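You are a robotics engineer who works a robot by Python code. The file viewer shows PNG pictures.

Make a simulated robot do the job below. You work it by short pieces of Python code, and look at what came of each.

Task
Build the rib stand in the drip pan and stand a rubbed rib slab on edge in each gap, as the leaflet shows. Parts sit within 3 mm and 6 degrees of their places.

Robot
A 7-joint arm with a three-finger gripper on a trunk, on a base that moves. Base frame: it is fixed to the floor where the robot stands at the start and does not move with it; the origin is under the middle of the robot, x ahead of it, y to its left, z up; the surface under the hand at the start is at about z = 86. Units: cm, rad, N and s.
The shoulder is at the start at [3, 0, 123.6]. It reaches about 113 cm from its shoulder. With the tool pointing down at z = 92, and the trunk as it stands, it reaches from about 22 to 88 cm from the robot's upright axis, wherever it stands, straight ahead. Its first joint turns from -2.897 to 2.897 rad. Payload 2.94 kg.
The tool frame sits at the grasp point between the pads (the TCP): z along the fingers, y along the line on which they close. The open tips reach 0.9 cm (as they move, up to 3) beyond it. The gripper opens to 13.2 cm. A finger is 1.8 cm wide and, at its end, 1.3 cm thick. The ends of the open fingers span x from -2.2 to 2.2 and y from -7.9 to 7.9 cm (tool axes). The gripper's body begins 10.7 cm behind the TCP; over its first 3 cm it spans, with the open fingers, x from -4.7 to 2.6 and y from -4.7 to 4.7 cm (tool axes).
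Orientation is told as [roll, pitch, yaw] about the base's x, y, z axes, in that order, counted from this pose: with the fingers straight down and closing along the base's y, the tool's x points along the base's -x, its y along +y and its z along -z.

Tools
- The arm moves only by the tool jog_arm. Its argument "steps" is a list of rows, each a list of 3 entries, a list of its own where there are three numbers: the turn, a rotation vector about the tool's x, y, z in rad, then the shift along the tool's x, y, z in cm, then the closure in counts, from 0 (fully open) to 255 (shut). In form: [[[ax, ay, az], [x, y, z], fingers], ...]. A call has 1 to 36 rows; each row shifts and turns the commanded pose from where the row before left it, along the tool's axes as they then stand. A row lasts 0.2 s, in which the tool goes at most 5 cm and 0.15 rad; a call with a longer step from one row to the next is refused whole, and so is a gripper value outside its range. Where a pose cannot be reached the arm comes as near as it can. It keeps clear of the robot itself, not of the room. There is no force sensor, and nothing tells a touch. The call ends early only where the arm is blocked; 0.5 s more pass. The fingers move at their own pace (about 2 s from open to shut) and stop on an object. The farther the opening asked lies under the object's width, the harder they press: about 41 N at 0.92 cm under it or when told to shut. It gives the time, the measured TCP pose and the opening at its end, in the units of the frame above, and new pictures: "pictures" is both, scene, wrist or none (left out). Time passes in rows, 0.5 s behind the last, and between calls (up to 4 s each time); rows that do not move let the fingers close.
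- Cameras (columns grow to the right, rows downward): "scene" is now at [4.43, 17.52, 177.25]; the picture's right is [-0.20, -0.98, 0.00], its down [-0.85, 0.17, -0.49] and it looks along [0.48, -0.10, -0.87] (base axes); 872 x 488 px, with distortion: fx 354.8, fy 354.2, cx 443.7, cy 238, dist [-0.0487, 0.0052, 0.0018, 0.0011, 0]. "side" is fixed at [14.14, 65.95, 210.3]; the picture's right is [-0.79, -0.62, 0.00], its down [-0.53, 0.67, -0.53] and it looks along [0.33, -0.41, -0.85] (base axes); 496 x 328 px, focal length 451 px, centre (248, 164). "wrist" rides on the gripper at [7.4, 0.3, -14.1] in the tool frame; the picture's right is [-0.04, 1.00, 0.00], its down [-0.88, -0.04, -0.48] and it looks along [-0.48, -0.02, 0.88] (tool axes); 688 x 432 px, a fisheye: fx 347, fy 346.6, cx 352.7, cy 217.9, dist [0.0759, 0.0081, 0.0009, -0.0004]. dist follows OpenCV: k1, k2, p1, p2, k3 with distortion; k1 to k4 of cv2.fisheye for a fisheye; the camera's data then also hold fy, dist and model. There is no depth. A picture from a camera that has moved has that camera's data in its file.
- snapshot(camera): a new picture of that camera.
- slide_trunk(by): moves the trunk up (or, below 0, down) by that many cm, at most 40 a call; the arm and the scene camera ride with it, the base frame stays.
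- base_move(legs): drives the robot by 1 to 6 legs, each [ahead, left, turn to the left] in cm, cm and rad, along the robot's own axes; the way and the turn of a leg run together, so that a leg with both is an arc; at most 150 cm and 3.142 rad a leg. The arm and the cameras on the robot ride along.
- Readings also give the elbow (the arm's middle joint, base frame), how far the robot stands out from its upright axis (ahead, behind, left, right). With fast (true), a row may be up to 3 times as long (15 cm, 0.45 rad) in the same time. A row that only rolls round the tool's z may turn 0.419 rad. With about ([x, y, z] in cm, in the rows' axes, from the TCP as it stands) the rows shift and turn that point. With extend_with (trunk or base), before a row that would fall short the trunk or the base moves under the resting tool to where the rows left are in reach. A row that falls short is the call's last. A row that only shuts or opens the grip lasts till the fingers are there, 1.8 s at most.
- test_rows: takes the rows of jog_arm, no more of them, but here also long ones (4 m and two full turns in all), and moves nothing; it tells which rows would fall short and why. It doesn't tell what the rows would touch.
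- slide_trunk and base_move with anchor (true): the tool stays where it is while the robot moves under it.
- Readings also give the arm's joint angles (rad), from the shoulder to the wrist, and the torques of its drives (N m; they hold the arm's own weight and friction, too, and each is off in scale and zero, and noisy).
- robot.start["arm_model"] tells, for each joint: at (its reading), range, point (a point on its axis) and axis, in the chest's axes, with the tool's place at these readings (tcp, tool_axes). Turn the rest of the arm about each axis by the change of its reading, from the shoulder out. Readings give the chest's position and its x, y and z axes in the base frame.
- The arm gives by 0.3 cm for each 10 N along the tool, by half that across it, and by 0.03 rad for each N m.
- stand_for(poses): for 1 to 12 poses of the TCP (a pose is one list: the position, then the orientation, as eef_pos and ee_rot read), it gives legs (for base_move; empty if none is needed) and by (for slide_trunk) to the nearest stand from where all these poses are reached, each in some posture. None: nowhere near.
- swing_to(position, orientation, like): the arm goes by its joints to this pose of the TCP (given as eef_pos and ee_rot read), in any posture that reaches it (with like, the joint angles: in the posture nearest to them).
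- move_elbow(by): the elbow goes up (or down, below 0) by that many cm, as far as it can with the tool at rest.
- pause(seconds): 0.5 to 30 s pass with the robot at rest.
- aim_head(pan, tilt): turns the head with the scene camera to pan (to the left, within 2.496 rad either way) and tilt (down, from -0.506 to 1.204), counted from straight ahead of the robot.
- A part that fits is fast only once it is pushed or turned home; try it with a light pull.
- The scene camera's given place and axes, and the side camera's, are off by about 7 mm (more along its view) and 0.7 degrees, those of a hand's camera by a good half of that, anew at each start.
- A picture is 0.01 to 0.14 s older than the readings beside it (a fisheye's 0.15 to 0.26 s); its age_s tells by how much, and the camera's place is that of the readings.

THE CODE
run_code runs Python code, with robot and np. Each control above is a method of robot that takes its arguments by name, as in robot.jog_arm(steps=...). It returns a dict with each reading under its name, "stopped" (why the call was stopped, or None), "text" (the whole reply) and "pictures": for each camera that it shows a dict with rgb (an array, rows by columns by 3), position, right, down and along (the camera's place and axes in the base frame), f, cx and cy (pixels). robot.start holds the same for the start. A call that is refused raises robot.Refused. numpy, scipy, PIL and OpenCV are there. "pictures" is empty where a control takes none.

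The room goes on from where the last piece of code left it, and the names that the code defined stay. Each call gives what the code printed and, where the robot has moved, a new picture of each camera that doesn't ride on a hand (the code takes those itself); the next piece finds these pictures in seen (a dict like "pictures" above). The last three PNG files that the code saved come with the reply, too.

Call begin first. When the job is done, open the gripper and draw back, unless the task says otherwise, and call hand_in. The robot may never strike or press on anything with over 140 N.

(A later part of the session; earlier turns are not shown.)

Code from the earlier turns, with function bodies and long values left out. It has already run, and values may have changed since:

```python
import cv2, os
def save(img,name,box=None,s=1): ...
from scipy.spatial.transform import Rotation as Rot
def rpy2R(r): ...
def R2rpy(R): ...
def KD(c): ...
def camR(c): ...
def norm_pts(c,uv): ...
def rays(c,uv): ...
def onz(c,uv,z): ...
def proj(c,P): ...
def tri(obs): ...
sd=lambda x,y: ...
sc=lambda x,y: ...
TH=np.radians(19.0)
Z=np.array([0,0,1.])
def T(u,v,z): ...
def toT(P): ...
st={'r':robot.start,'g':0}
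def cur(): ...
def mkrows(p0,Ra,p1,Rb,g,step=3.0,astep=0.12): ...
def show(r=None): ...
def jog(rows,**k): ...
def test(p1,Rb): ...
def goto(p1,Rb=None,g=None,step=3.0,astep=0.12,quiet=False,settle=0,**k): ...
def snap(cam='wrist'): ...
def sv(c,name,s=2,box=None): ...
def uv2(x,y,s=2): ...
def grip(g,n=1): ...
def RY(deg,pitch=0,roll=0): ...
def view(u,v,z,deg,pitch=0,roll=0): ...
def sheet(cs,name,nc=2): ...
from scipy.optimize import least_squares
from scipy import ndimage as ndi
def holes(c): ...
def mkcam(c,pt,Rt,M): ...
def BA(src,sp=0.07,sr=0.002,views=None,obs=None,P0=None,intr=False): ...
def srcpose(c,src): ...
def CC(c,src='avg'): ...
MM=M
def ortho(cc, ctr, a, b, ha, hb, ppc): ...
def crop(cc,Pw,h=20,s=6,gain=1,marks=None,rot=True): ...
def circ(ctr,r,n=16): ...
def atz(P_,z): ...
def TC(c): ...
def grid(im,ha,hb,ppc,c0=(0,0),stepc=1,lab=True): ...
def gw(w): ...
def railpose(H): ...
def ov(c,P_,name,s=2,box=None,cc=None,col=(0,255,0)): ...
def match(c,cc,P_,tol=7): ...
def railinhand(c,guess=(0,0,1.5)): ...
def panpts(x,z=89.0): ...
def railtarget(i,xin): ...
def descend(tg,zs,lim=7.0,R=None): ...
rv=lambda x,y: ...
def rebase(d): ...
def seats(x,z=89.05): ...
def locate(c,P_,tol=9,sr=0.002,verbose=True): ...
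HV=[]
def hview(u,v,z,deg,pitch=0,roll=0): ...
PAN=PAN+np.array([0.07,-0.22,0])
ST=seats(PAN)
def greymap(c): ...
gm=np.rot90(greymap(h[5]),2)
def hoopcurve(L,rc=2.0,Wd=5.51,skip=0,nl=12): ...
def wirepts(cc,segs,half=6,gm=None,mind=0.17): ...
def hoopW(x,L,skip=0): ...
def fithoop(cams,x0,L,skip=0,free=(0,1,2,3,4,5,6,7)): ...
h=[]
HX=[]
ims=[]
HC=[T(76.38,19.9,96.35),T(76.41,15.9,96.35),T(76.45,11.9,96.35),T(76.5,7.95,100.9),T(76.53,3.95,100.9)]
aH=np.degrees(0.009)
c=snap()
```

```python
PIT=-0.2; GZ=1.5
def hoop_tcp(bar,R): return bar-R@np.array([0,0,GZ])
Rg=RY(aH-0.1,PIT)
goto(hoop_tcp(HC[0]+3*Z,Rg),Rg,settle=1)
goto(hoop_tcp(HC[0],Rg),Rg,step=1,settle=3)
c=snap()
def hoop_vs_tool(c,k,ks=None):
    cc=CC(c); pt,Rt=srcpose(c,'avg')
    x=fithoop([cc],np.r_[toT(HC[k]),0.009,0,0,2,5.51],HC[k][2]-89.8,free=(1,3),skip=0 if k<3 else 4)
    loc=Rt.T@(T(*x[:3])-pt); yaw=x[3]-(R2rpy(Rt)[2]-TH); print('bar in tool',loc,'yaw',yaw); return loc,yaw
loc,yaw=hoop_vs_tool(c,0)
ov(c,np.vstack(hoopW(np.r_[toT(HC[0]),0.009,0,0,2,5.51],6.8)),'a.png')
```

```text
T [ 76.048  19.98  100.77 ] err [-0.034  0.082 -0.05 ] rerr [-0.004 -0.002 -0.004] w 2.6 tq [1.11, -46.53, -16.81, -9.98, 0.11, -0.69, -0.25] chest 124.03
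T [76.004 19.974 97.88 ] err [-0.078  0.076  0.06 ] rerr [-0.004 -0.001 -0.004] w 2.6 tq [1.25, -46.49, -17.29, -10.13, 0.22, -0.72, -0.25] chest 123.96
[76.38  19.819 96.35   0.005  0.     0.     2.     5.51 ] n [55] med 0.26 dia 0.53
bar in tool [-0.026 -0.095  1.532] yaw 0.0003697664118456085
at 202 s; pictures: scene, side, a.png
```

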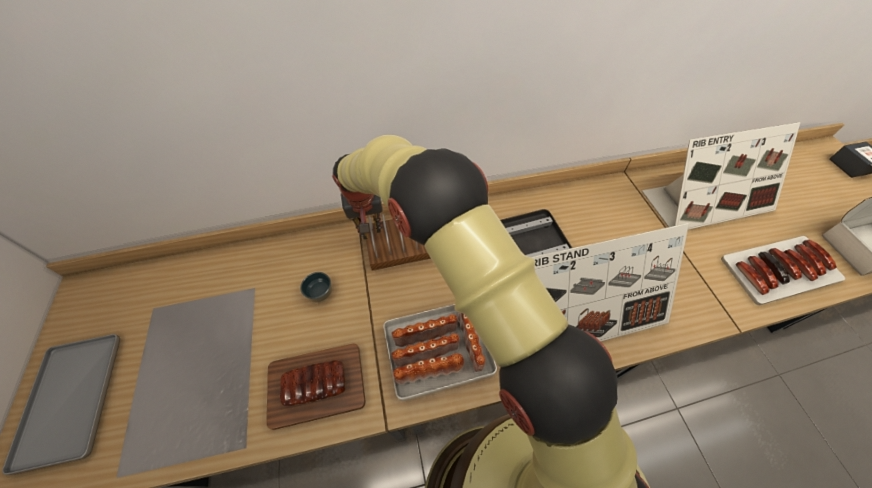

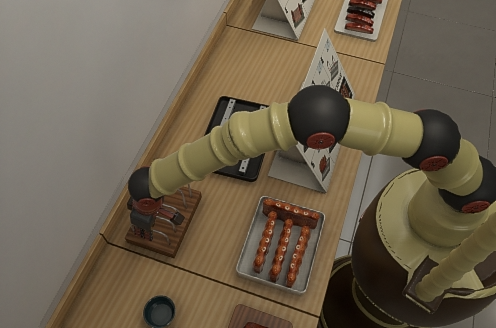

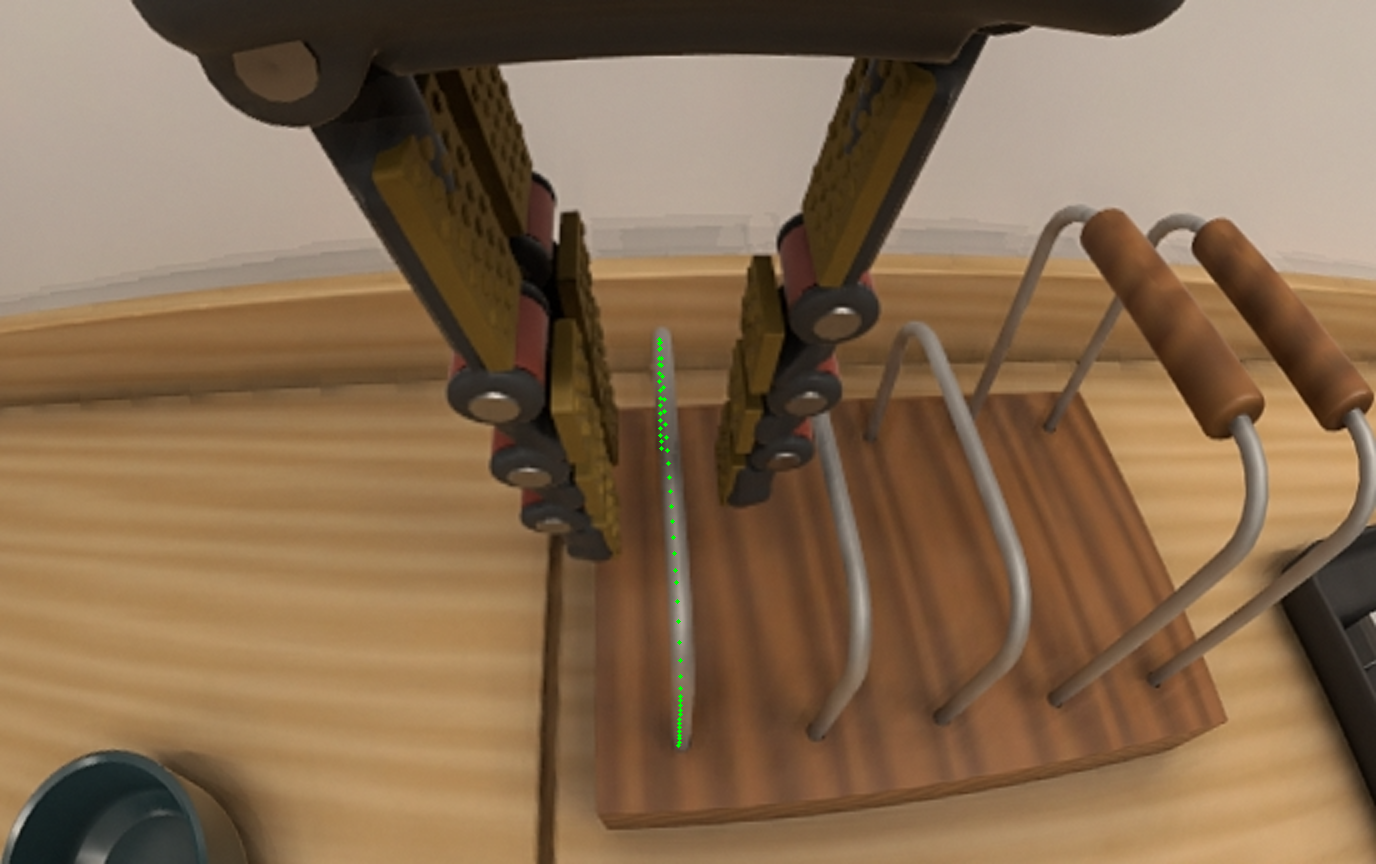

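```python
rebase(T(0,0.08,0))
pg=hoop_tcp(HC[0],Rg)
goto(pg,Rg,settle=1)
print(grip(gw(1.0)),grip(255,2))
c0=snap(); hoop_vs_tool(c0,0)
def ascend(p0,dzs,lim=12):
    base=None
    for dz in dzs:
        r=goto(p0+dz*Z,step=0.6,settle=1,quiet=True); tq=np.array(r['joint torques']); pm,Rm=cur()
        if base is None: base=tq
        print('dz',dz,'err',toT(pm-st['cmd'][0]),'dtq',tq-base,'w',r['grip_width'])
        if base[1]-tq[1]>lim: print('pull'); return False
    return True
ascend(pg,[0,0.4,1.0,2.0,3.0,4.0,5.0])
c1=snap()
sheet([c0,c1],'a.png')
save(np.hstack([np.rot90(c['rgb'],2)[130:430,270:410].repeat(4,0).repeat(4,1) for c in(c0,c1)]),'b.png')
```

```text
T [76.044 19.907 97.83 ] err [-0.038  0.009  0.01 ] rerr [-0.004 -0.001 -0.004] w 2.6 tq [1.7, -47.41, -16.59, -9.73, 0.34, -0.65, -0.21] chest 123.96
1.0 0.43
[76.38  19.818 96.35  -0.002  0.     0.     2.     5.51 ] n [55] med 0.25 dia 0.53
bar in tool [-0.057 -0.049  1.511] yaw -0.008426971647814526
dz 0 err [-0.057  0.016  0.04 ] dtq [0. 0. 0. 0. 0. 0. 0.] w 0.43
dz 0.4 err [ 0.005 -0.08   0.02 ] dtq [ 0.13 -0.14  0.92  0.05  0.07 -0.14  0.  ] w 0.43
dz 1.0 err [-0.02  -0.061  0.05 ] dtq [ 0.13  0.01  1.07  0.37 -0.01 -0.23  0.03] w 0.43
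dz 2.0 err [-0.007 -0.054 -0.13 ] dtq [-0.37 -0.36  0.2  -0.45 -0.1  -0.23  0.02] w 0.43
dz 3.0 err [-0.035 -0.045 -0.06 ] dtq [ 0.52  0.61  0.64 -0.08 -0.04 -0.23  0.02] w 0.43
dz 4.0 err [-0.036 -0.076  0.2  ] dtq [ 0.17  1.64  0.1  -0.41  0.1   0.09 -0.07] w 0.43
dz 5.0 err [-0.057  0.047  0.01 ] dtq [-0.34  2.42  0.73 -0.06  0.1  -0.02 -0.04] w 0.43
at 210 s; pictures: scene, side, a.png, b.png
```

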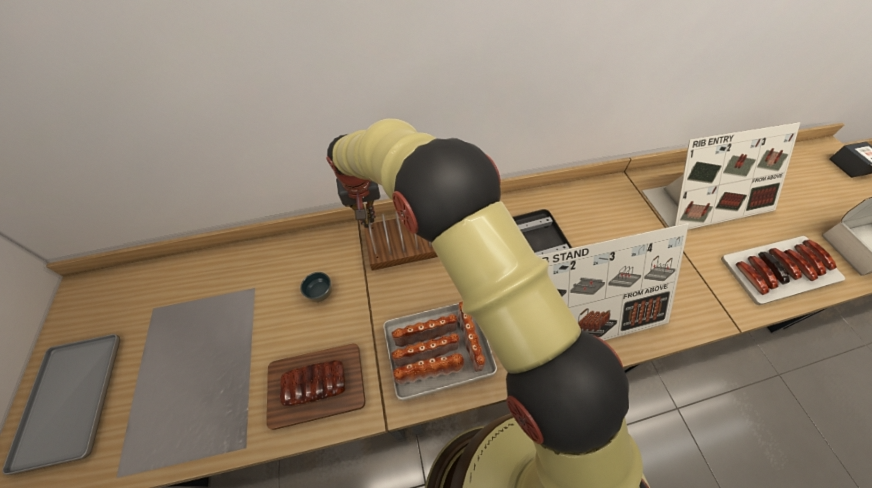

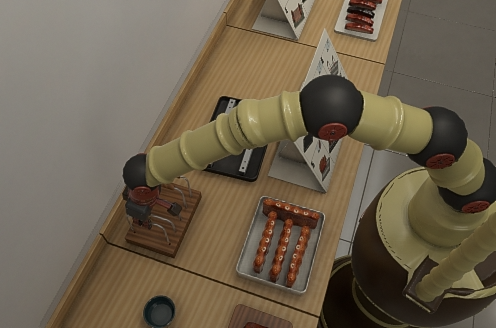

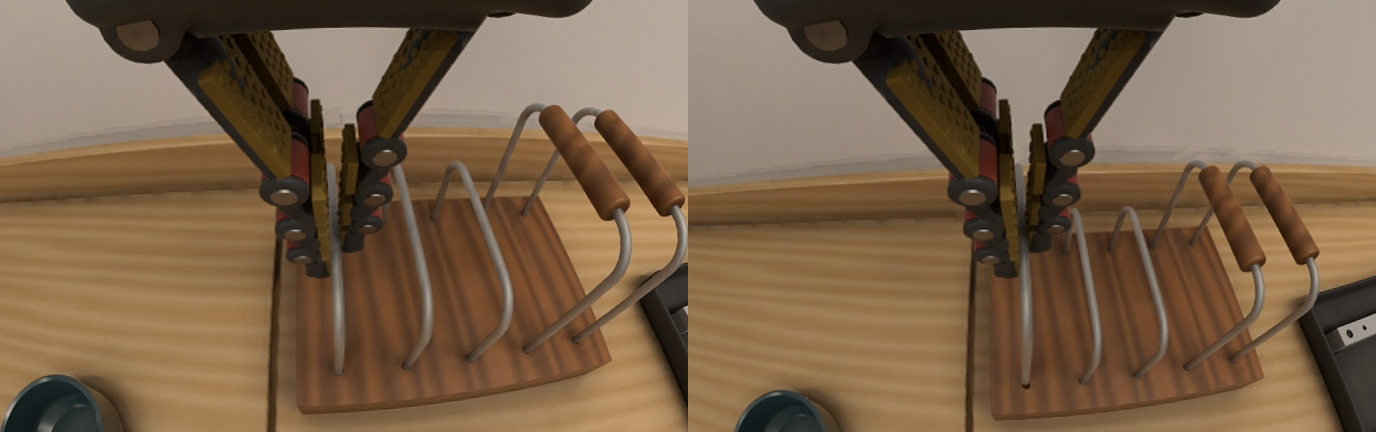

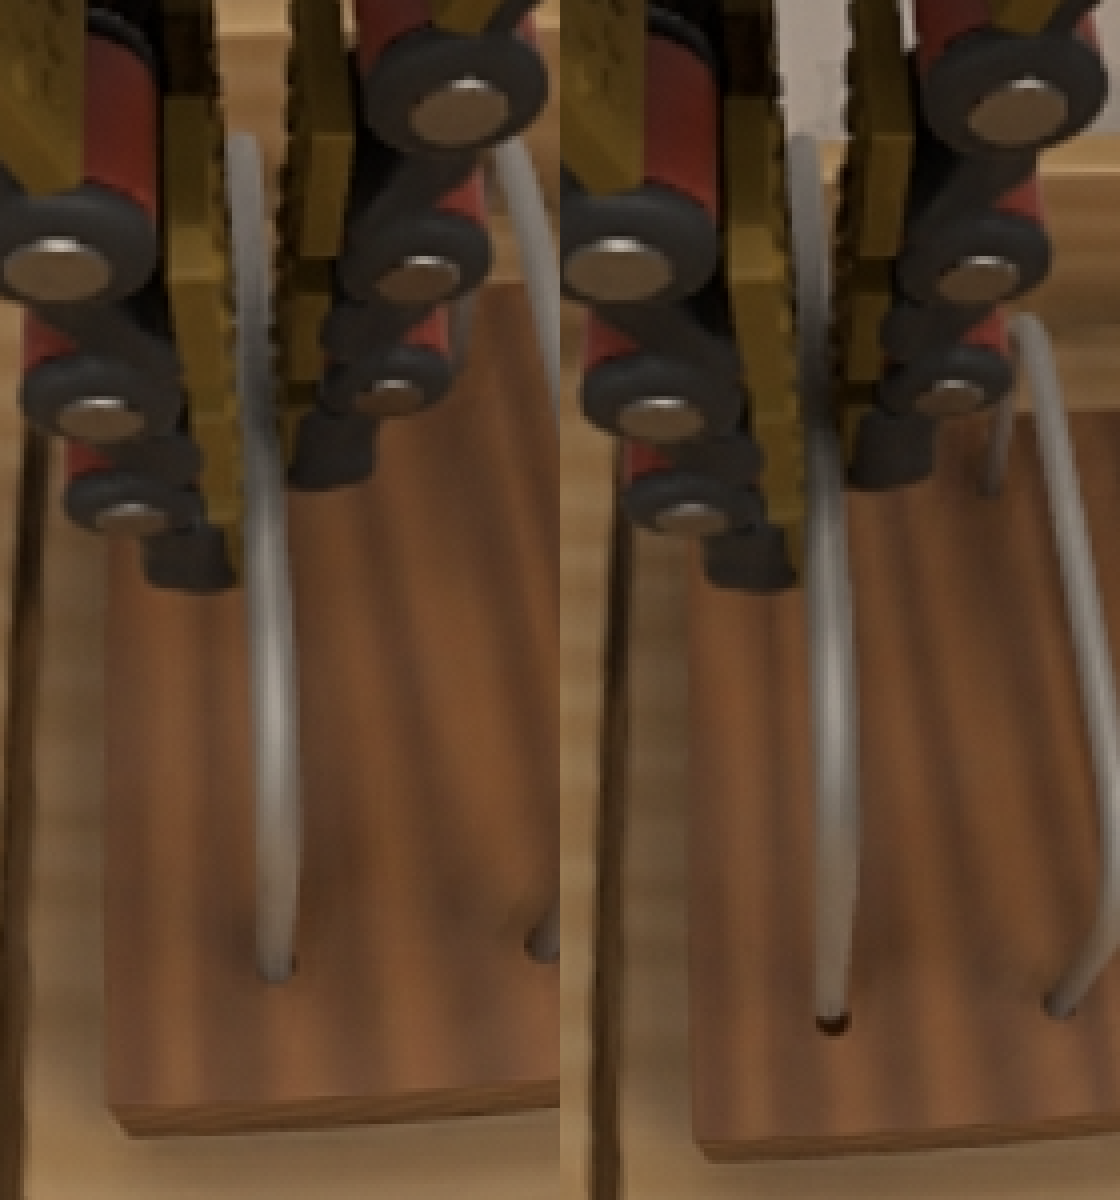

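```python
aP=np.degrees(PAN[2])
def slot(j): return (ST[j]+ST[7+j])/2   # j=1..5, left to right
print([toT(slot(j)) for j in range(1,6)])
Rp=RY(aP,PIT)
goto(atz(pg,115))
goto(T(72,-5,115),Rp)
goto(hoop_tcp(atz((slot(4)+slot(3))/2+T(3,0,0),106),Rp),Rp,settle=3)
c=snap(); p1,R1=locate(c,ST,tol=6)
sv(c,'a.png')
def zoom(c,box,s=8,gain=1.0,P_=None,cc=None):
    im=np.rot90(c['rgb'],2)[box[1]:box[3],box[0]:box[2]].copy(); im=cv2.resize(im,None,fx=s,fy=s,interpolation=cv2.INTER_CUBIC)
    im=np.clip(im*gain,0,255).astype(np.uint8)
    if P_ is not None:
        for q in proj(cc,P_): cv2.circle(im,(int(round((687.5-q[0]-box[0])*s-0.5)),int(round((431.5-q[1]-box[1])*s-0.5))),2,(0,255,0),-1)
    return im
Rh=RY(0,PIT).T@RY(0)   # upright tool axes in the leaning tool
def hooptool(bar,L,lean=0,yaw=0,pit=0):
    R=Rh@Rot.from_euler('xyz',[lean,pit,yaw]).as_matrix()
    return [bar+(sg*[1,1,-1])@R.T for sg in hoopcurve(L)]
mp=np.vstack(hooptool(np.array([-0.05,-0.03,1.51]),10))
save(np.hstack([zoom(c,(310,290,370,410),8,1.5,mp,TC(c)),zoom(c,(300,140,360,260),8,1.5,mp,TC(c))]),'b.png')
```

```text
[array([ 65.608, -13.207,  89.05 ]), array([ 65.939, -18.109,  89.05 ]), array([ 66.27, -23.01,  89.05]), array([ 66.6  , -27.911,  89.05 ]), array([ 66.931, -32.812,  89.05 ])]
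T [ 76.22   19.772 114.95 ] err [ 0.138 -0.125 -0.05 ] rerr [-0.003  0.005 -0.003] w 0.43 tq [1.33, -44.86, -17.12, -12.15, 0.14, -0.72, -0.29] chest 123.94
T [ 71.933  -5.055 115.07 ] err [-0.067 -0.055  0.07 ] rerr [-0.003  0.003 -0.005] w 0.43 tq [0.82, -36.74, -15.96, -11.34, 0.37, -0.66, -0.24] chest 123.95
T [ 68.826 -25.814 107.38 ] err [-0.312 -0.334 -0.09 ] rerr [-0.004 -0.002 -0.004] w 0.43 tq [1.09, -38.64, -16.26, -10.31, 0.45, -0.49, -0.34] chest 123.92
locate [ 0  1  2  3  4  5  6  7 12 13] res 1.0 T [ 68.834 -25.785 107.466] vs cmd [-0.304 -0.305 -0.004] [-0.004 -0.004 -0.003]
at 216 s; pictures: scene, side, a.png, b.png
```

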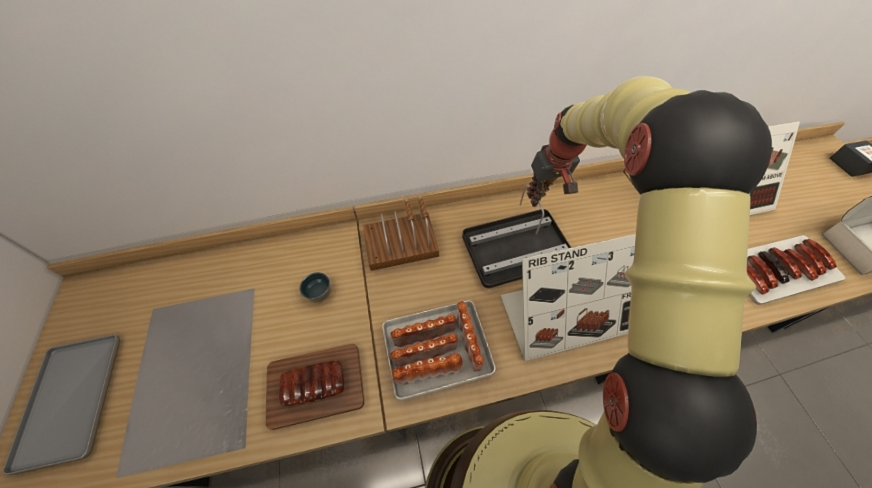

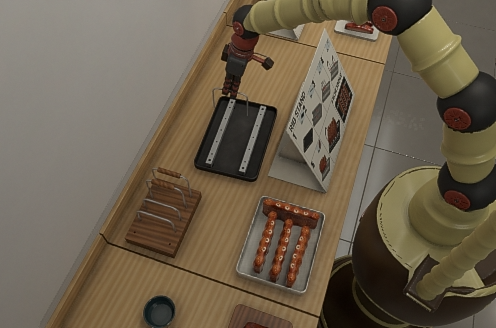

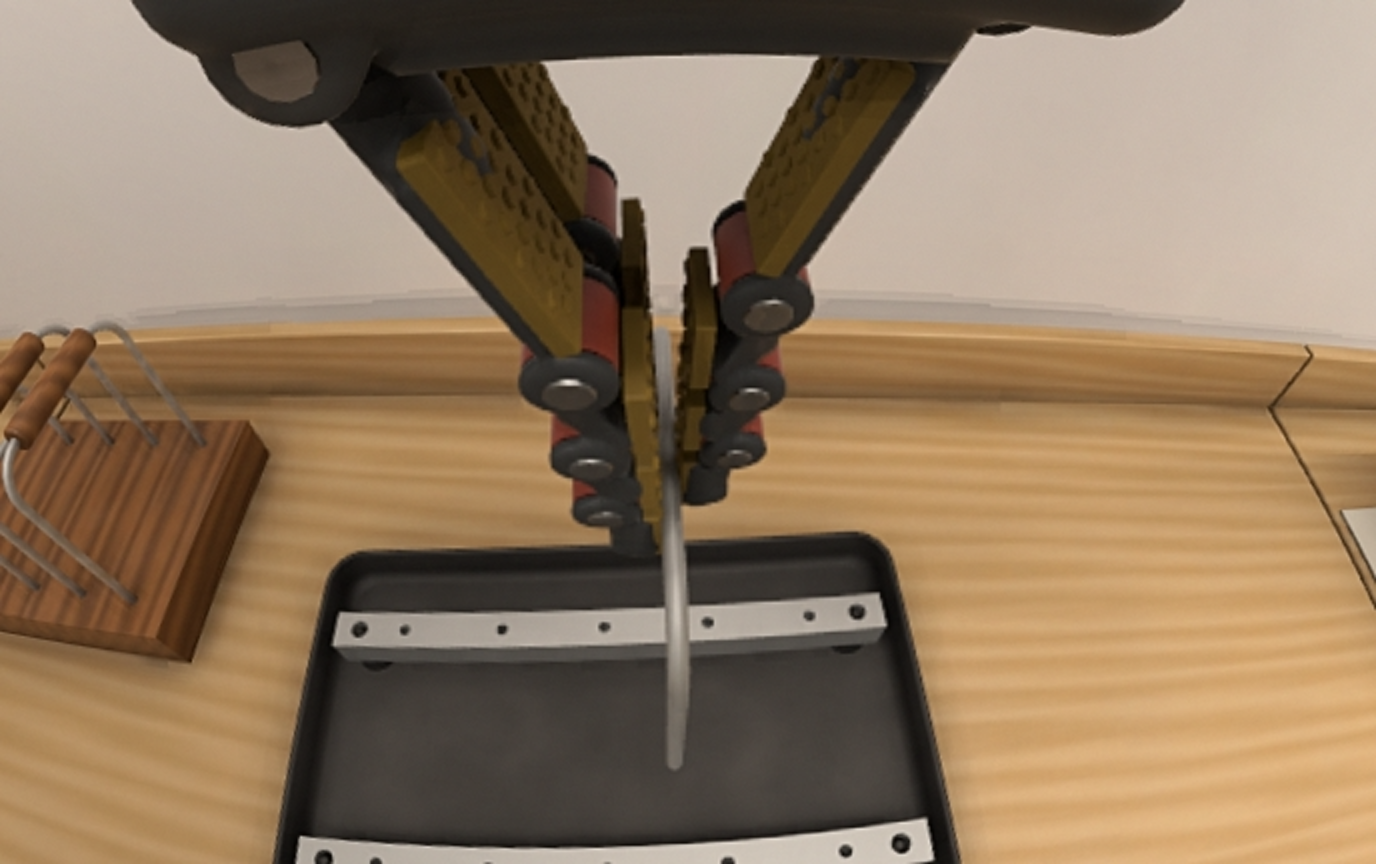

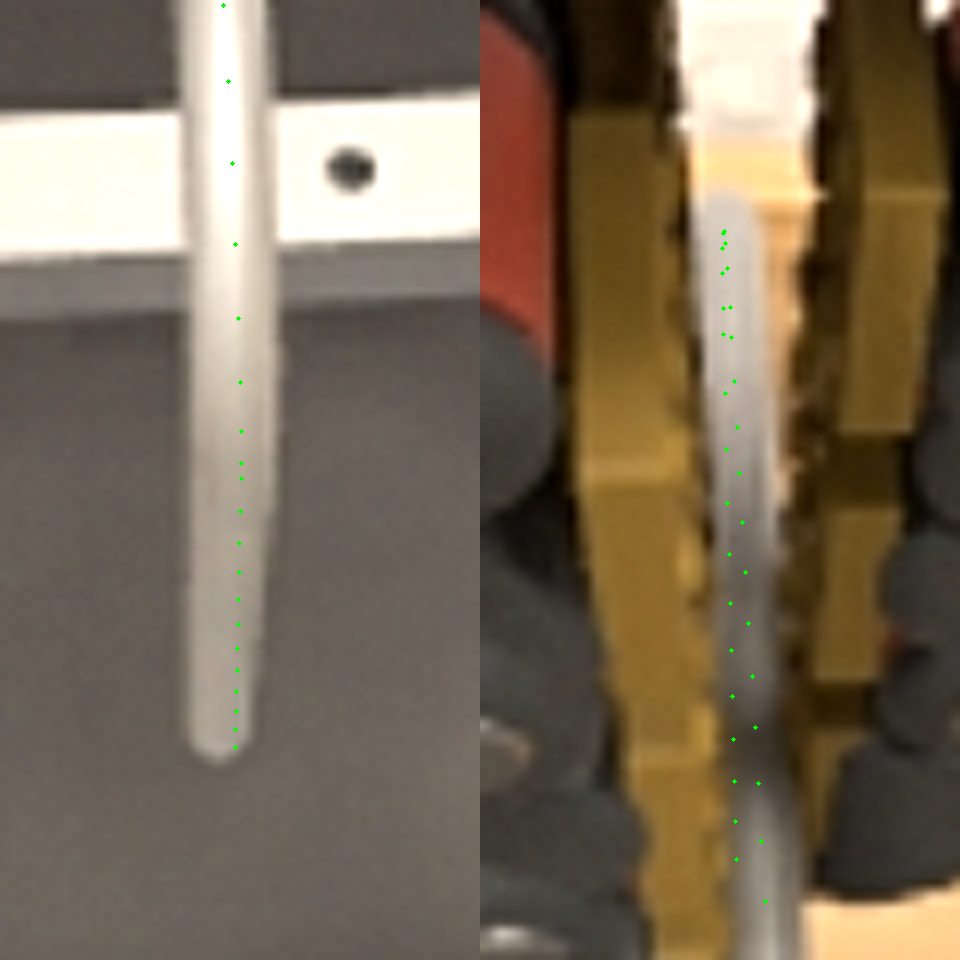

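```python
def measure_hoop(c,Lg=10,zb=1.51,xb=-0.05,rows=(335,376)):
    g=cv2.GaussianBlur(np.rot90(c['rgb'],2).astype(np.float32).mean(2),(0,0),0.5); cen=[]
    x0=338
    for y in range(rows[0],420):
        pr=g[y,x0-16:x0+17]; bg=np.median(np.r_[pr[:4],pr[-4:]])
        if abs(np.median(pr[:4])-np.median(pr[-4:]))>15 or bg>95: continue
        pk=pr.max()
        if pk-bg<22:
            if cen: break
            continue
        f=np.interp(np.arange(0,32.01,0.1),np.arange(33),pr); ii=np.nonzero(f>bg+min(0.5*(pk-bg),22))[0]
        cen.append((x0-16+(ii[0]+ii[-1])*0.05,y,(ii[-1]-ii[0])*0.1))
    return np.array(cen)
cen=measure_hoop(c); print(cen[::4],cen[-6:])
def fit_inhand(c,cen,Lg,bar0=(-0.05,-0.03,1.51),cut=4):
    cc=TC(c); cen=cen[:-cut]
    def f(x):
        sg=hooptool(np.array([bar0[0],x[0],bar0[2]]),Lg+1.5,x[1])[1]; q=proj(cc,sg); qr=np.array([687,431])-q; o=np.argsort(qr[:,1])
        return np.r_[(np.interp(cen[:,1],qr[o,1],qr[o,0])-cen[:,0])/0.3/np.sqrt(len(cen)/6),(x[0]-bar0[1])/0.04]
    s=least_squares(f,[bar0[1],0.0]); print('y0,lean',s.x,'res',np.abs(s.fun).max()); return s.x
y0,lean=fit_inhand(c,cen,10)
mp=np.vstack(hooptool(np.array([-0.05,y0,1.51]),10,lean))
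save(np.hstack([zoom(c,(310,290,370,410),8,1.5,mp,TC(c)),zoom(c,(300,140,360,260),8,1.5,mp,TC(c))]),'b.png')
```

```text
[[338.95 335.    11.7 ]
 [338.75 339.    11.3 ]
 [338.8  343.    11.  ]
 [338.65 347.    10.3 ]
 [338.5  351.    10.4 ]
 [338.1  355.     9.4 ]
 [337.9  359.     9.  ]
 [337.65 363.     8.9 ]
 [337.4  367.     8.6 ]
 [337.15 371.     7.9 ]
 [337.05 375.     7.5 ]
 [336.95 379.     7.5 ]
 [336.75 383.     5.3 ]] [[336.95 379.     7.5 ]
 [336.95 380.     7.3 ]
 [336.95 381.     7.1 ]
 [336.9  382.     6.6 ]
 [336.75 383.     5.3 ]
 [336.85 384.     3.7 ]]
y0,lean [-0.01  -0.014] res 0.4908546108892506
at 216 s; pictures: b.png
```

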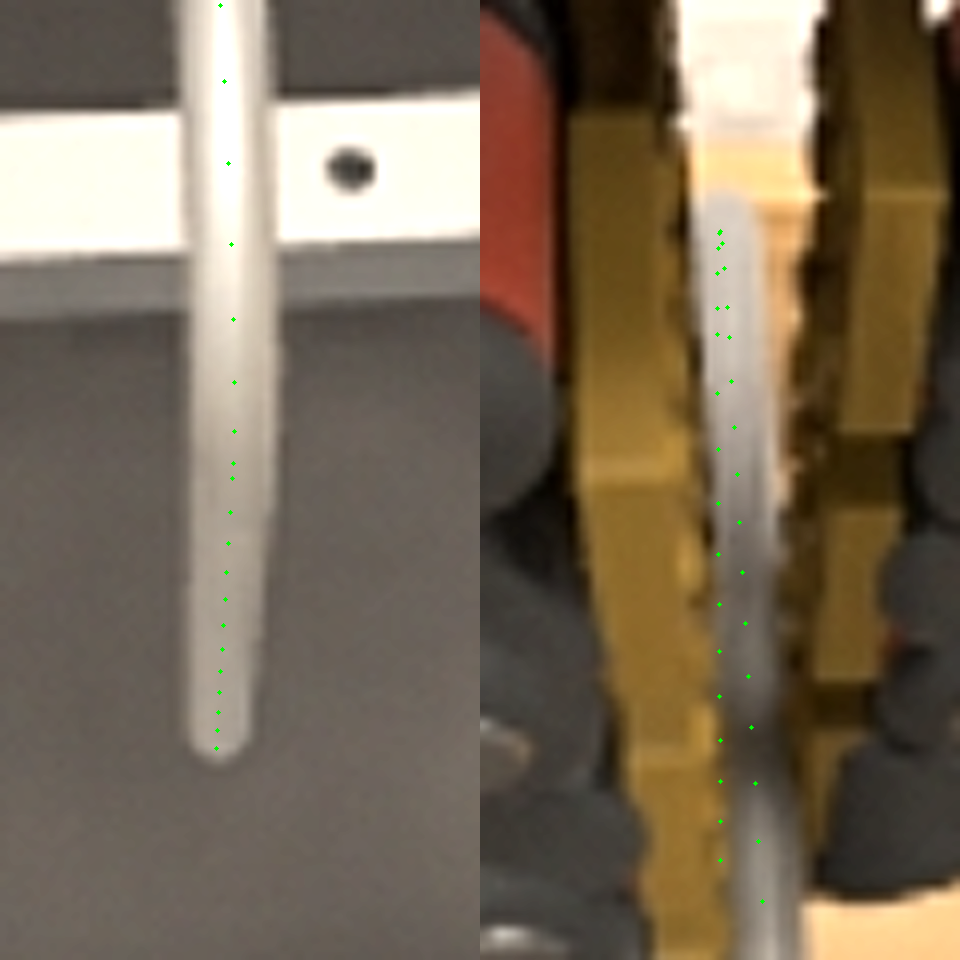

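```python
IH=dict(bar=np.array([-0.05,-0.035,1.51]),lean=lean,yaw=0.0045,pit=0.0,L=10.0)
def Rin(): return Rh@Rot.from_euler('xyz',[IH['lean'],IH['pit'],IH['yaw']]).as_matrix()
def tips_tool(): return np.array([IH['bar']+Rin()@np.array([sx*5.51,0,IH['L']]) for sx in(-1,1)])  # far, near
def hoop_target(j,ztip):
    R=RY(aP)@Rin().T; return atz(slot(j),ztip+IH['L'])-R@IH['bar'],R
RB=[np.eye(3)]
def servo(j,ztip,n=3,tol=0.04):
    pt,R=hoop_target(j,ztip)
    for it in range(n):
        goto(pt,RB[0]@R,step=1.5,settle=3,quiet=True)
        c=snap(); p1,R1=locate(c,ST,tol=9)
        tp=p1+tips_tool()@R1.T; e=tp-np.array([atz(ST[j],ztip),atz(ST[7+j],ztip)])
        er=Rot.from_matrix(R1@R.T).as_rotvec()
        print('  tips err',toT(e).ravel(),'rot',toT(er))
        if np.abs(e[:,:2]).max()<tol or it==n-1: break
        if abs(er[2])>0.003: RB[0]=Rot.from_rotvec([0,0,-er[2]]).as_matrix()@RB[0]
        rebase(e.mean(0))
    return c,p1,R1
rebase(T(-0.25,-0.25,0))
pt,R=hoop_target(4,93); goto(pt,R)
c,p1,R1=servo(4,89.7)
sv(c,'a.png')
cc=mkcam(c,p1,R1,MM)
save(zoom(c,(310,340,370,410),12,1.3,np.vstack([circ(ST[11],0.3),p1+tips_tool()@R1.T]),cc),'b.png')
```

```text
T [ 66.293 -27.977 104.45 ] err [ 0.045 -0.097 -0.019] rerr [0.003 0.001 0.   ] w 0.43 tq [1.0, -38.56, -15.97, -10.27, 0.27, -0.54, -0.22] chest 124.56
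locate [ 0  1  2  3  5  6  7  8  9 10 12 13] res 0.46 T [ 66.332 -27.836 101.163] vs cmd [ 0.084  0.045 -0.006] [ 0.002 -0.001  0.001]
  tips err [ 0.095  0.076  0.001  0.096  0.062 -0.013] rot [ 0.002 -0.001  0.001]
locate [ 0  1  2  3  5  6  7  8  9 10 12 13] res 0.31 T [ 66.257 -28.004 101.142] vs cmd [ 0.009 -0.124 -0.027] [ 0.002 -0.002  0.001]
  tips err [ 0.026 -0.089 -0.017  0.027 -0.102 -0.036] rot [ 0.002 -0.002  0.001]
locate [ 0  1  2  3  5  6  7  8  9 10 12 13] res 0.43 T [ 66.203 -27.901 101.158] vs cmd [-0.045 -0.021 -0.012] [ 0.003 -0.001  0.001]
  tips err [-0.029  0.017 -0.002 -0.028  0.    -0.02 ] rot [ 0.003 -0.001  0.001]
at 220 s; pictures: scene, side, a.png, b.png
```

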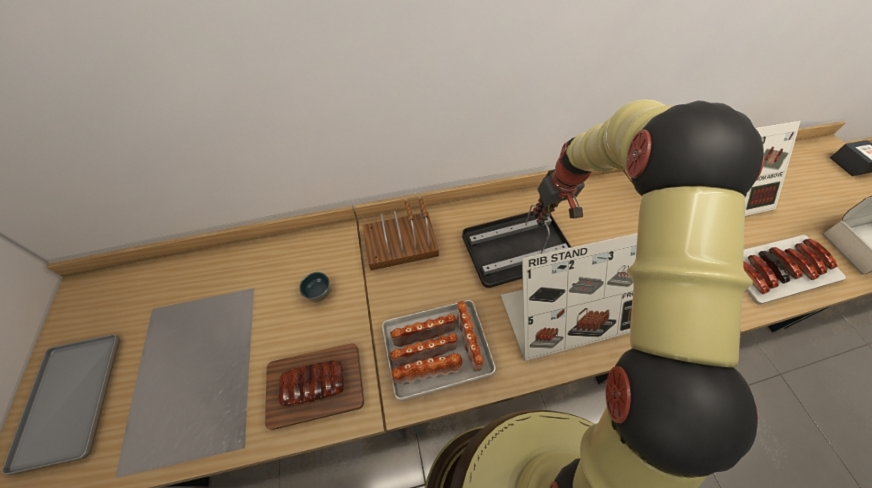

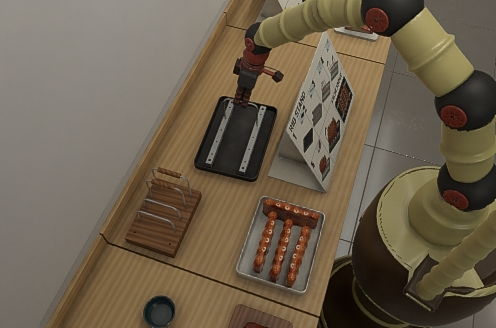

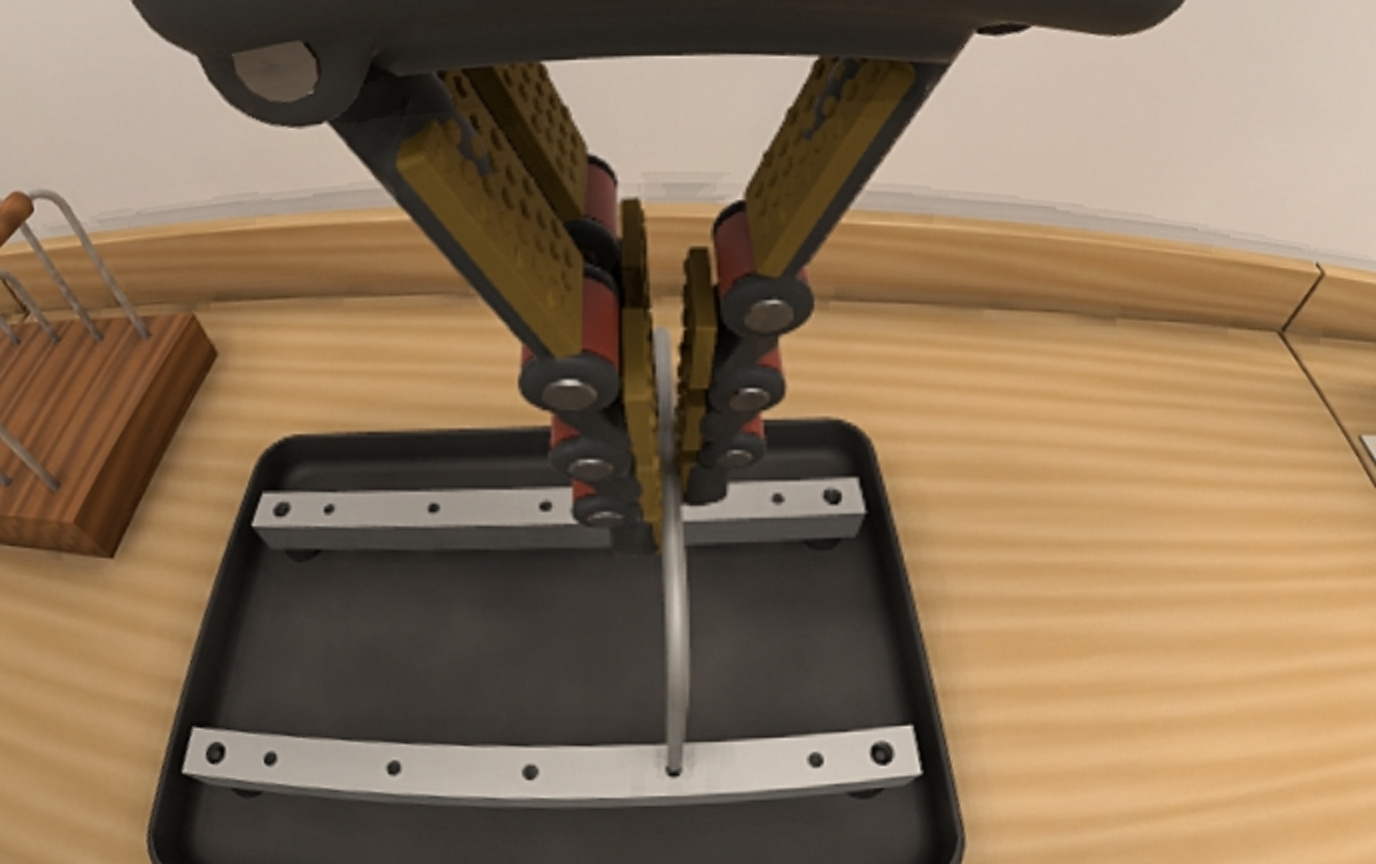

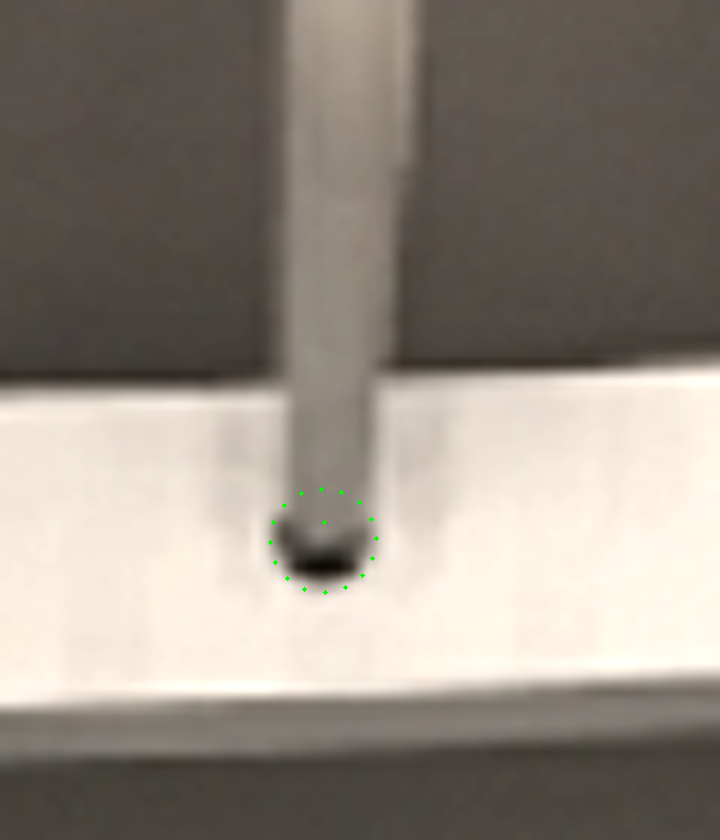

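```python
pt=st['cmd'][0].copy()
def hdesc(ztips,ztip0,pt,lim=5):
    base=None
    for zt in ztips:
        r=goto(pt+(zt-ztip0)*Z,step=0.5,settle=1,quiet=True); tq=np.array(r['joint torques']); pm,Rm=cur()
        if base is None: base=tq
        print('ztip',round(zt,2),'err',toT(pm-st['cmd'][0]),'dtq',tq-base,'w',r['grip_width'])
        if tq[1]-base[1]>lim: print('contact'); return zt
    return None
def hstate(j):
    c=snap(); p1,R1=locate(c,ST,tol=9); tp=p1+tips_tool()@R1.T
    print('tips rel holes',toT(tp-ST[[j,7+j]]).ravel(),'bar z',(p1+R1@IH['bar'])[2]); return c,p1,R1
zt=hdesc(np.arange(89.5,86.4,-0.25),89.7,pt)
c,p1,R1=hstate(4)
sv(c,'a.png');save(zoom(c,(310,340,370,410),12,1.3),'b.png')
```

```text
ztip 89.5 err [0.14  0.177 0.191] dtq [0. 0. 0. 0. 0. 0. 0.] w 0.43
ztip 89.25 err [0.026 0.153 0.031] dtq [ 0.19  0.07  0.63 -0.83 -0.01  0.12  0.02] w 0.43
ztip 89.0 err [0.141 0.029 0.101] dtq [ 0.95  0.12  0.84  0.24  0.04  0.02 -0.02] w 0.43
ztip 88.75 err [0.    0.141 0.181] dtq [-0.37 -1.1   0.16 -0.86  0.14 -0.39  0.04] w 0.43
ztip 88.5 err [-0.044  0.135  0.071] dtq [ 0.48 -1.04  0.06 -1.08  0.12 -0.22  0.03] w 0.43
ztip 88.25 err [ 0.058  0.279 -0.039] dtq [-0.33 -0.76 -0.46 -0.35  0.15 -0.33  0.03] w 0.43
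ztip 88.0 err [-0.145  0.18   0.041] dtq [-0.4  -1.1   0.38 -0.2   0.12 -0.27 -0.03] w 0.43
ztip 87.75 err [ 0.001  0.267 -0.009] dtq [-0.53 -0.98 -0.78 -0.98  0.29 -0.41 -0.04] w 0.43
ztip 87.5 err [ 0.079  0.156 -0.009] dtq [ 0.5  -1.05 -0.79 -0.85  0.03 -0.54 -0.07] w 0.43
ztip 87.25 err [0.044 0.147 0.221] dtq [-0.36  0.95  0.5  -0.94  0.23 -0.5  -0.11] w 0.43
ztip 87.0 err [0.051 0.134 0.471] dtq [-0.91  3.51  1.04 -0.78  0.26 -0.71  0.08] w 0.43
ztip 86.75 err [0.028 0.099 0.691] dtq [-1.03  7.53  2.64  0.    0.32 -0.87 -0.08] w 0.43
contact
locate [ 0  1  2  3  5  6  7  8  9 10 12 13] res 0.28 T [ 66.234 -27.921  98.787] vs cmd [-0.014 -0.041  0.568] [0.001 0.001 0.001]
tips rel holes [-0.03  -0.022 -1.74  -0.029 -0.035 -1.726] bar z 97.31729445089861
at 228 s; pictures: scene, side, a.png, b.png
```

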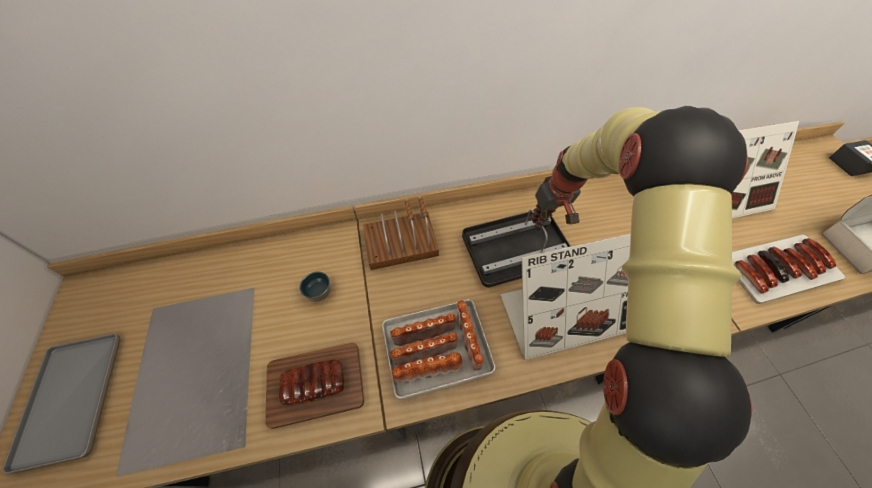

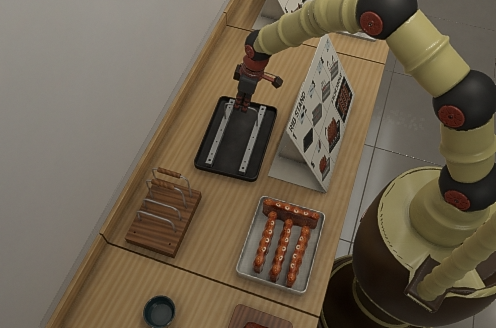

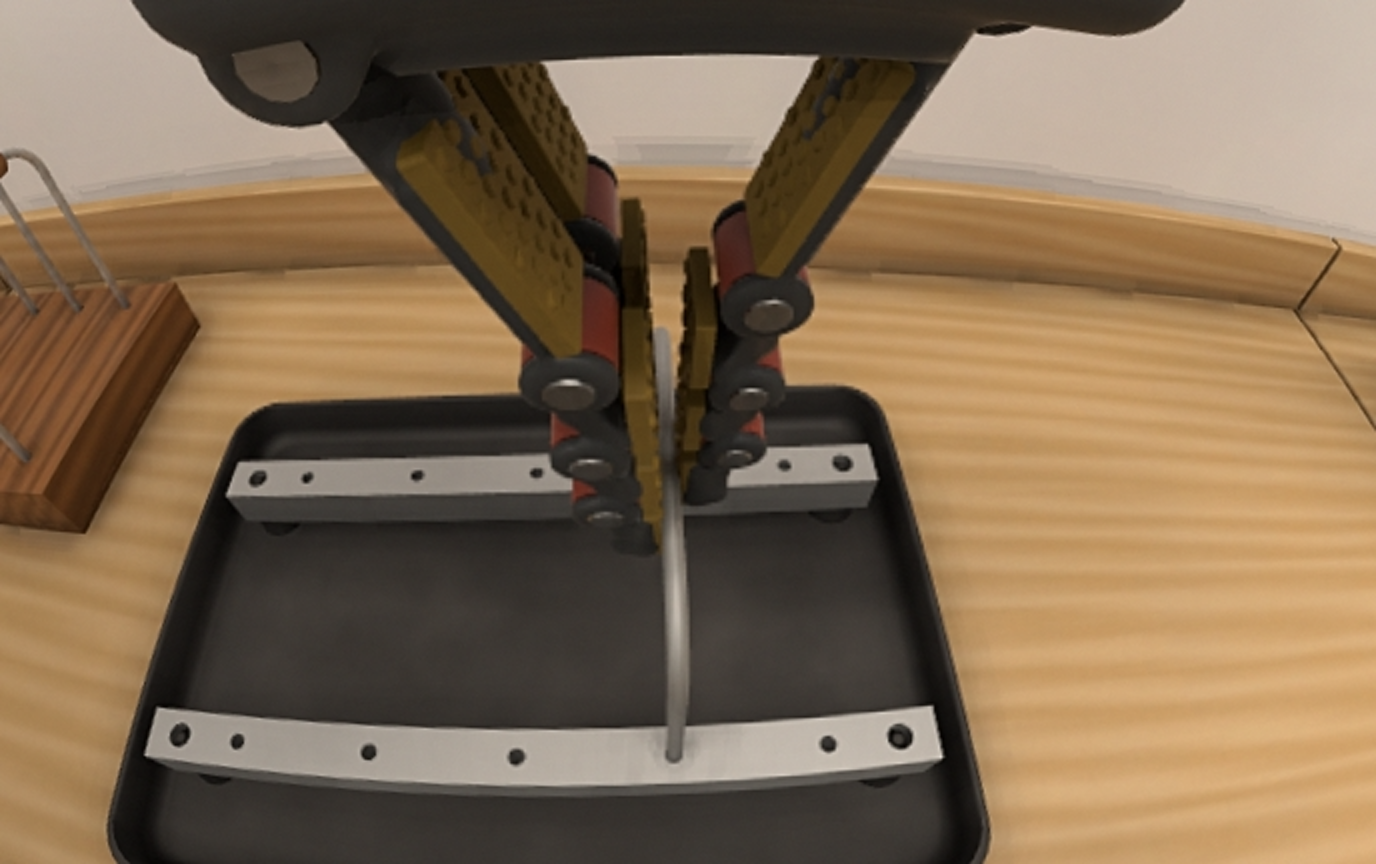

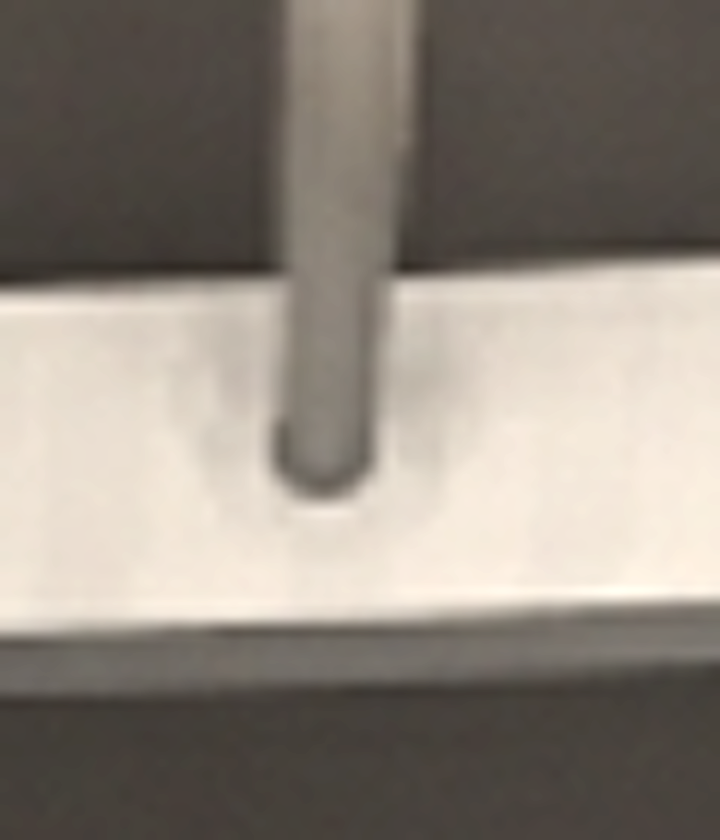

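```python
hdesc([86.75,86.55,86.35],89.7,pt,lim=10)
c,p1,R1=hstate(4)
goto(pt+(87.2-89.7)*Z,step=0.5,settle=1)
grip(gw(2.6))
goto(st['cmd'][0]+6*Z,step=1.5)
goto(T(67,-18,104),RY(aP,-0.1),settle=3)
c=snap(); p1,R1=locate(c,ST,tol=9); sv(c,'a.png')
def hoopx(j,zb): return np.r_[toT(atz(slot(j),zb)),PAN[2],0,0,2,5.51]
ov(c,np.vstack(hoopW(hoopx(4,97.32),8.2)),'a.png',cc=mkcam(c,p1,R1,MM))
```

```text
ztip 86.75 err [-0.055  0.043  0.741] dtq [0. 0. 0. 0. 0. 0. 0.] w 0.43
ztip 86.55 err [-0.058  0.065  0.941] dtq [-0.19  0.47  0.66  0.89 -0.09  0.15 -0.13] w 0.43
ztip 86.35 err [-0.055  0.043  1.141] dtq [ 0.05  6.21  2.05  1.8   0.12 -0.04 -0.11] w 0.43
locate [ 0  1  2  3  5  6  7  8  9 10 12 13] res 0.13 T [ 66.219 -27.962  98.769] vs cmd [-0.029 -0.082  0.95 ] [-0.001 -0.001  0.   ]
tips rel holes [-0.013 -0.09  -1.742 -0.012 -0.094 -1.757] bar z 97.30051094241031
T [ 66.216 -27.803  98.99 ] err [-0.032  0.078  0.321] rerr [ 0.     0.002 -0.   ] w 0.43 tq [-0.55, -38.94, -15.78, -10.36, 0.68, -1.19, -0.24] chest 123.76
T [ 66.253 -27.604 104.86 ] err [0.005 0.277 0.191] rerr [-0.003 -0.003  0.   ] w 2.64 tq [0.76, -37.87, -15.68, -10.33, 0.32, -0.56, -0.2] chest 123.61
T [ 67.153 -17.803 104.08 ] err [0.153 0.197 0.08 ] rerr [-0.001 -0.003 -0.006] w 2.64 tq [0.21, -37.7, -15.8, -9.81, 0.41, -0.27, -0.29] chest 123.68
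locate [ 0  2  3  6  7  8  9 10 12 13] res 0.17 T [ 67.175 -17.861 103.964] vs cmd [ 0.175  0.139 -0.036] [-0.002 -0.003 -0.004]
at 234 s; pictures: scene, side, a.png
```

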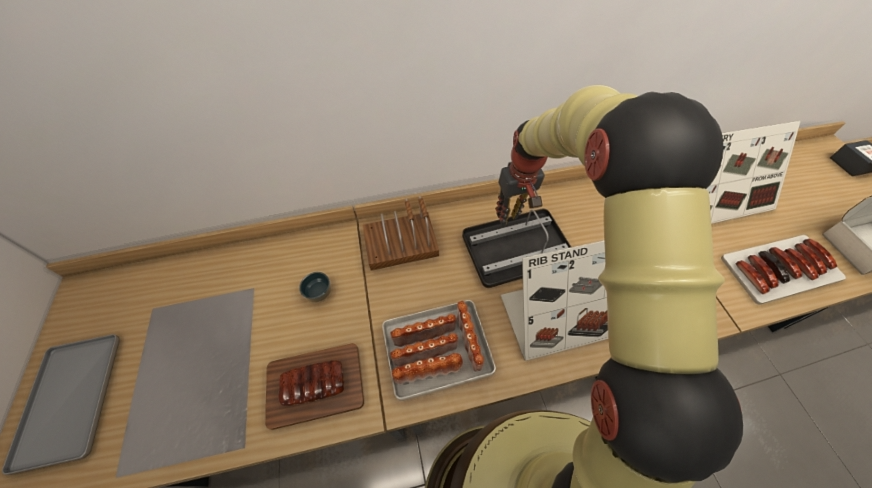

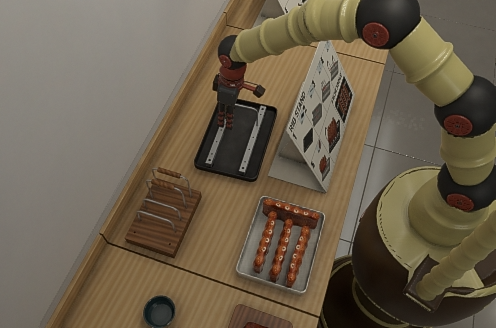

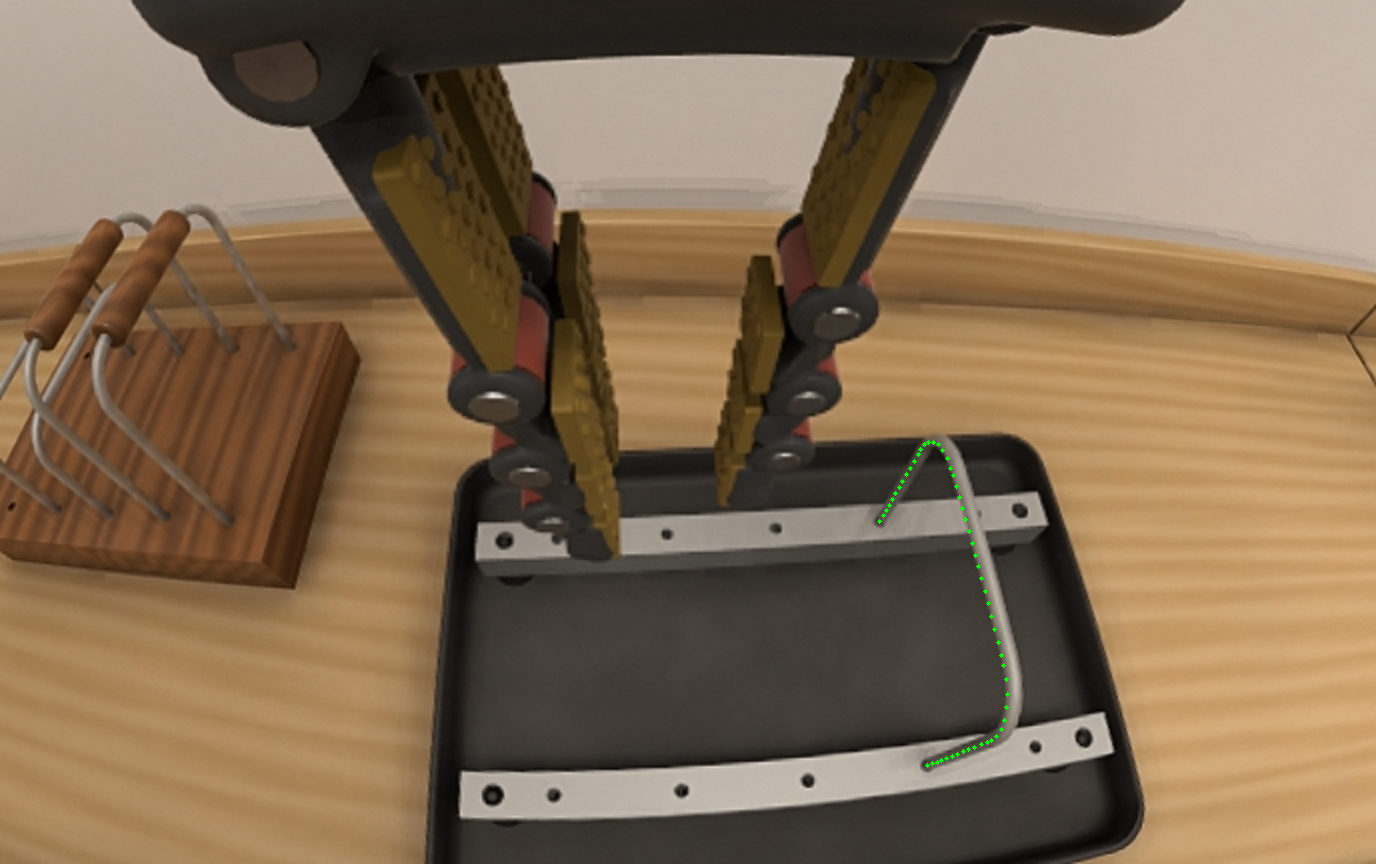

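```python
ca=mkcam(c,p1,R1,MM)
goto(T(67,-36,104),RY(aP,-0.1),settle=3)
c=snap(); cb=mkcam(c,*locate(c,ST,tol=9),MM)
e1=T(np.cos(PAN[2]),np.sin(PAN[2]),0); e2=T(-np.sin(PAN[2]),np.cos(PAN[2]),0)
def barview(cc,j,zb,gain=1.3):
    im=ortho(cc,atz(slot(j),zb),-e2,e1,1.5,6,80); return grid(np.clip(im*gain,0,255).astype(np.uint8),1.5,6,80,(0,0),0.5)
save(np.hstack([barview(ca,4,97.31),barview(cb,4,97.31)]),'a.png')
print(toT(ca['position']),toT(cb['position']))
```

```text
T [ 66.969 -35.751 104.26 ] err [-0.031  0.249  0.26 ] rerr [ 0.001 -0.003 -0.004] w 2.64 tq [1.31, -41.74, -16.18, -10.62, 0.25, -0.48, -0.23] chest 123.78
locate [ 0  1  2  3  6  7  8  9 10 12 13] res 0.16 T [ 67.009 -36.112 104.045] vs cmd [ 0.009 -0.112  0.045] [ 0.001 -0.004 -0.004]
[ 58.287 -18.035 117.33 ] [ 58.106 -36.342 117.4  ]
at 236 s; pictures: scene, side, a.png
```

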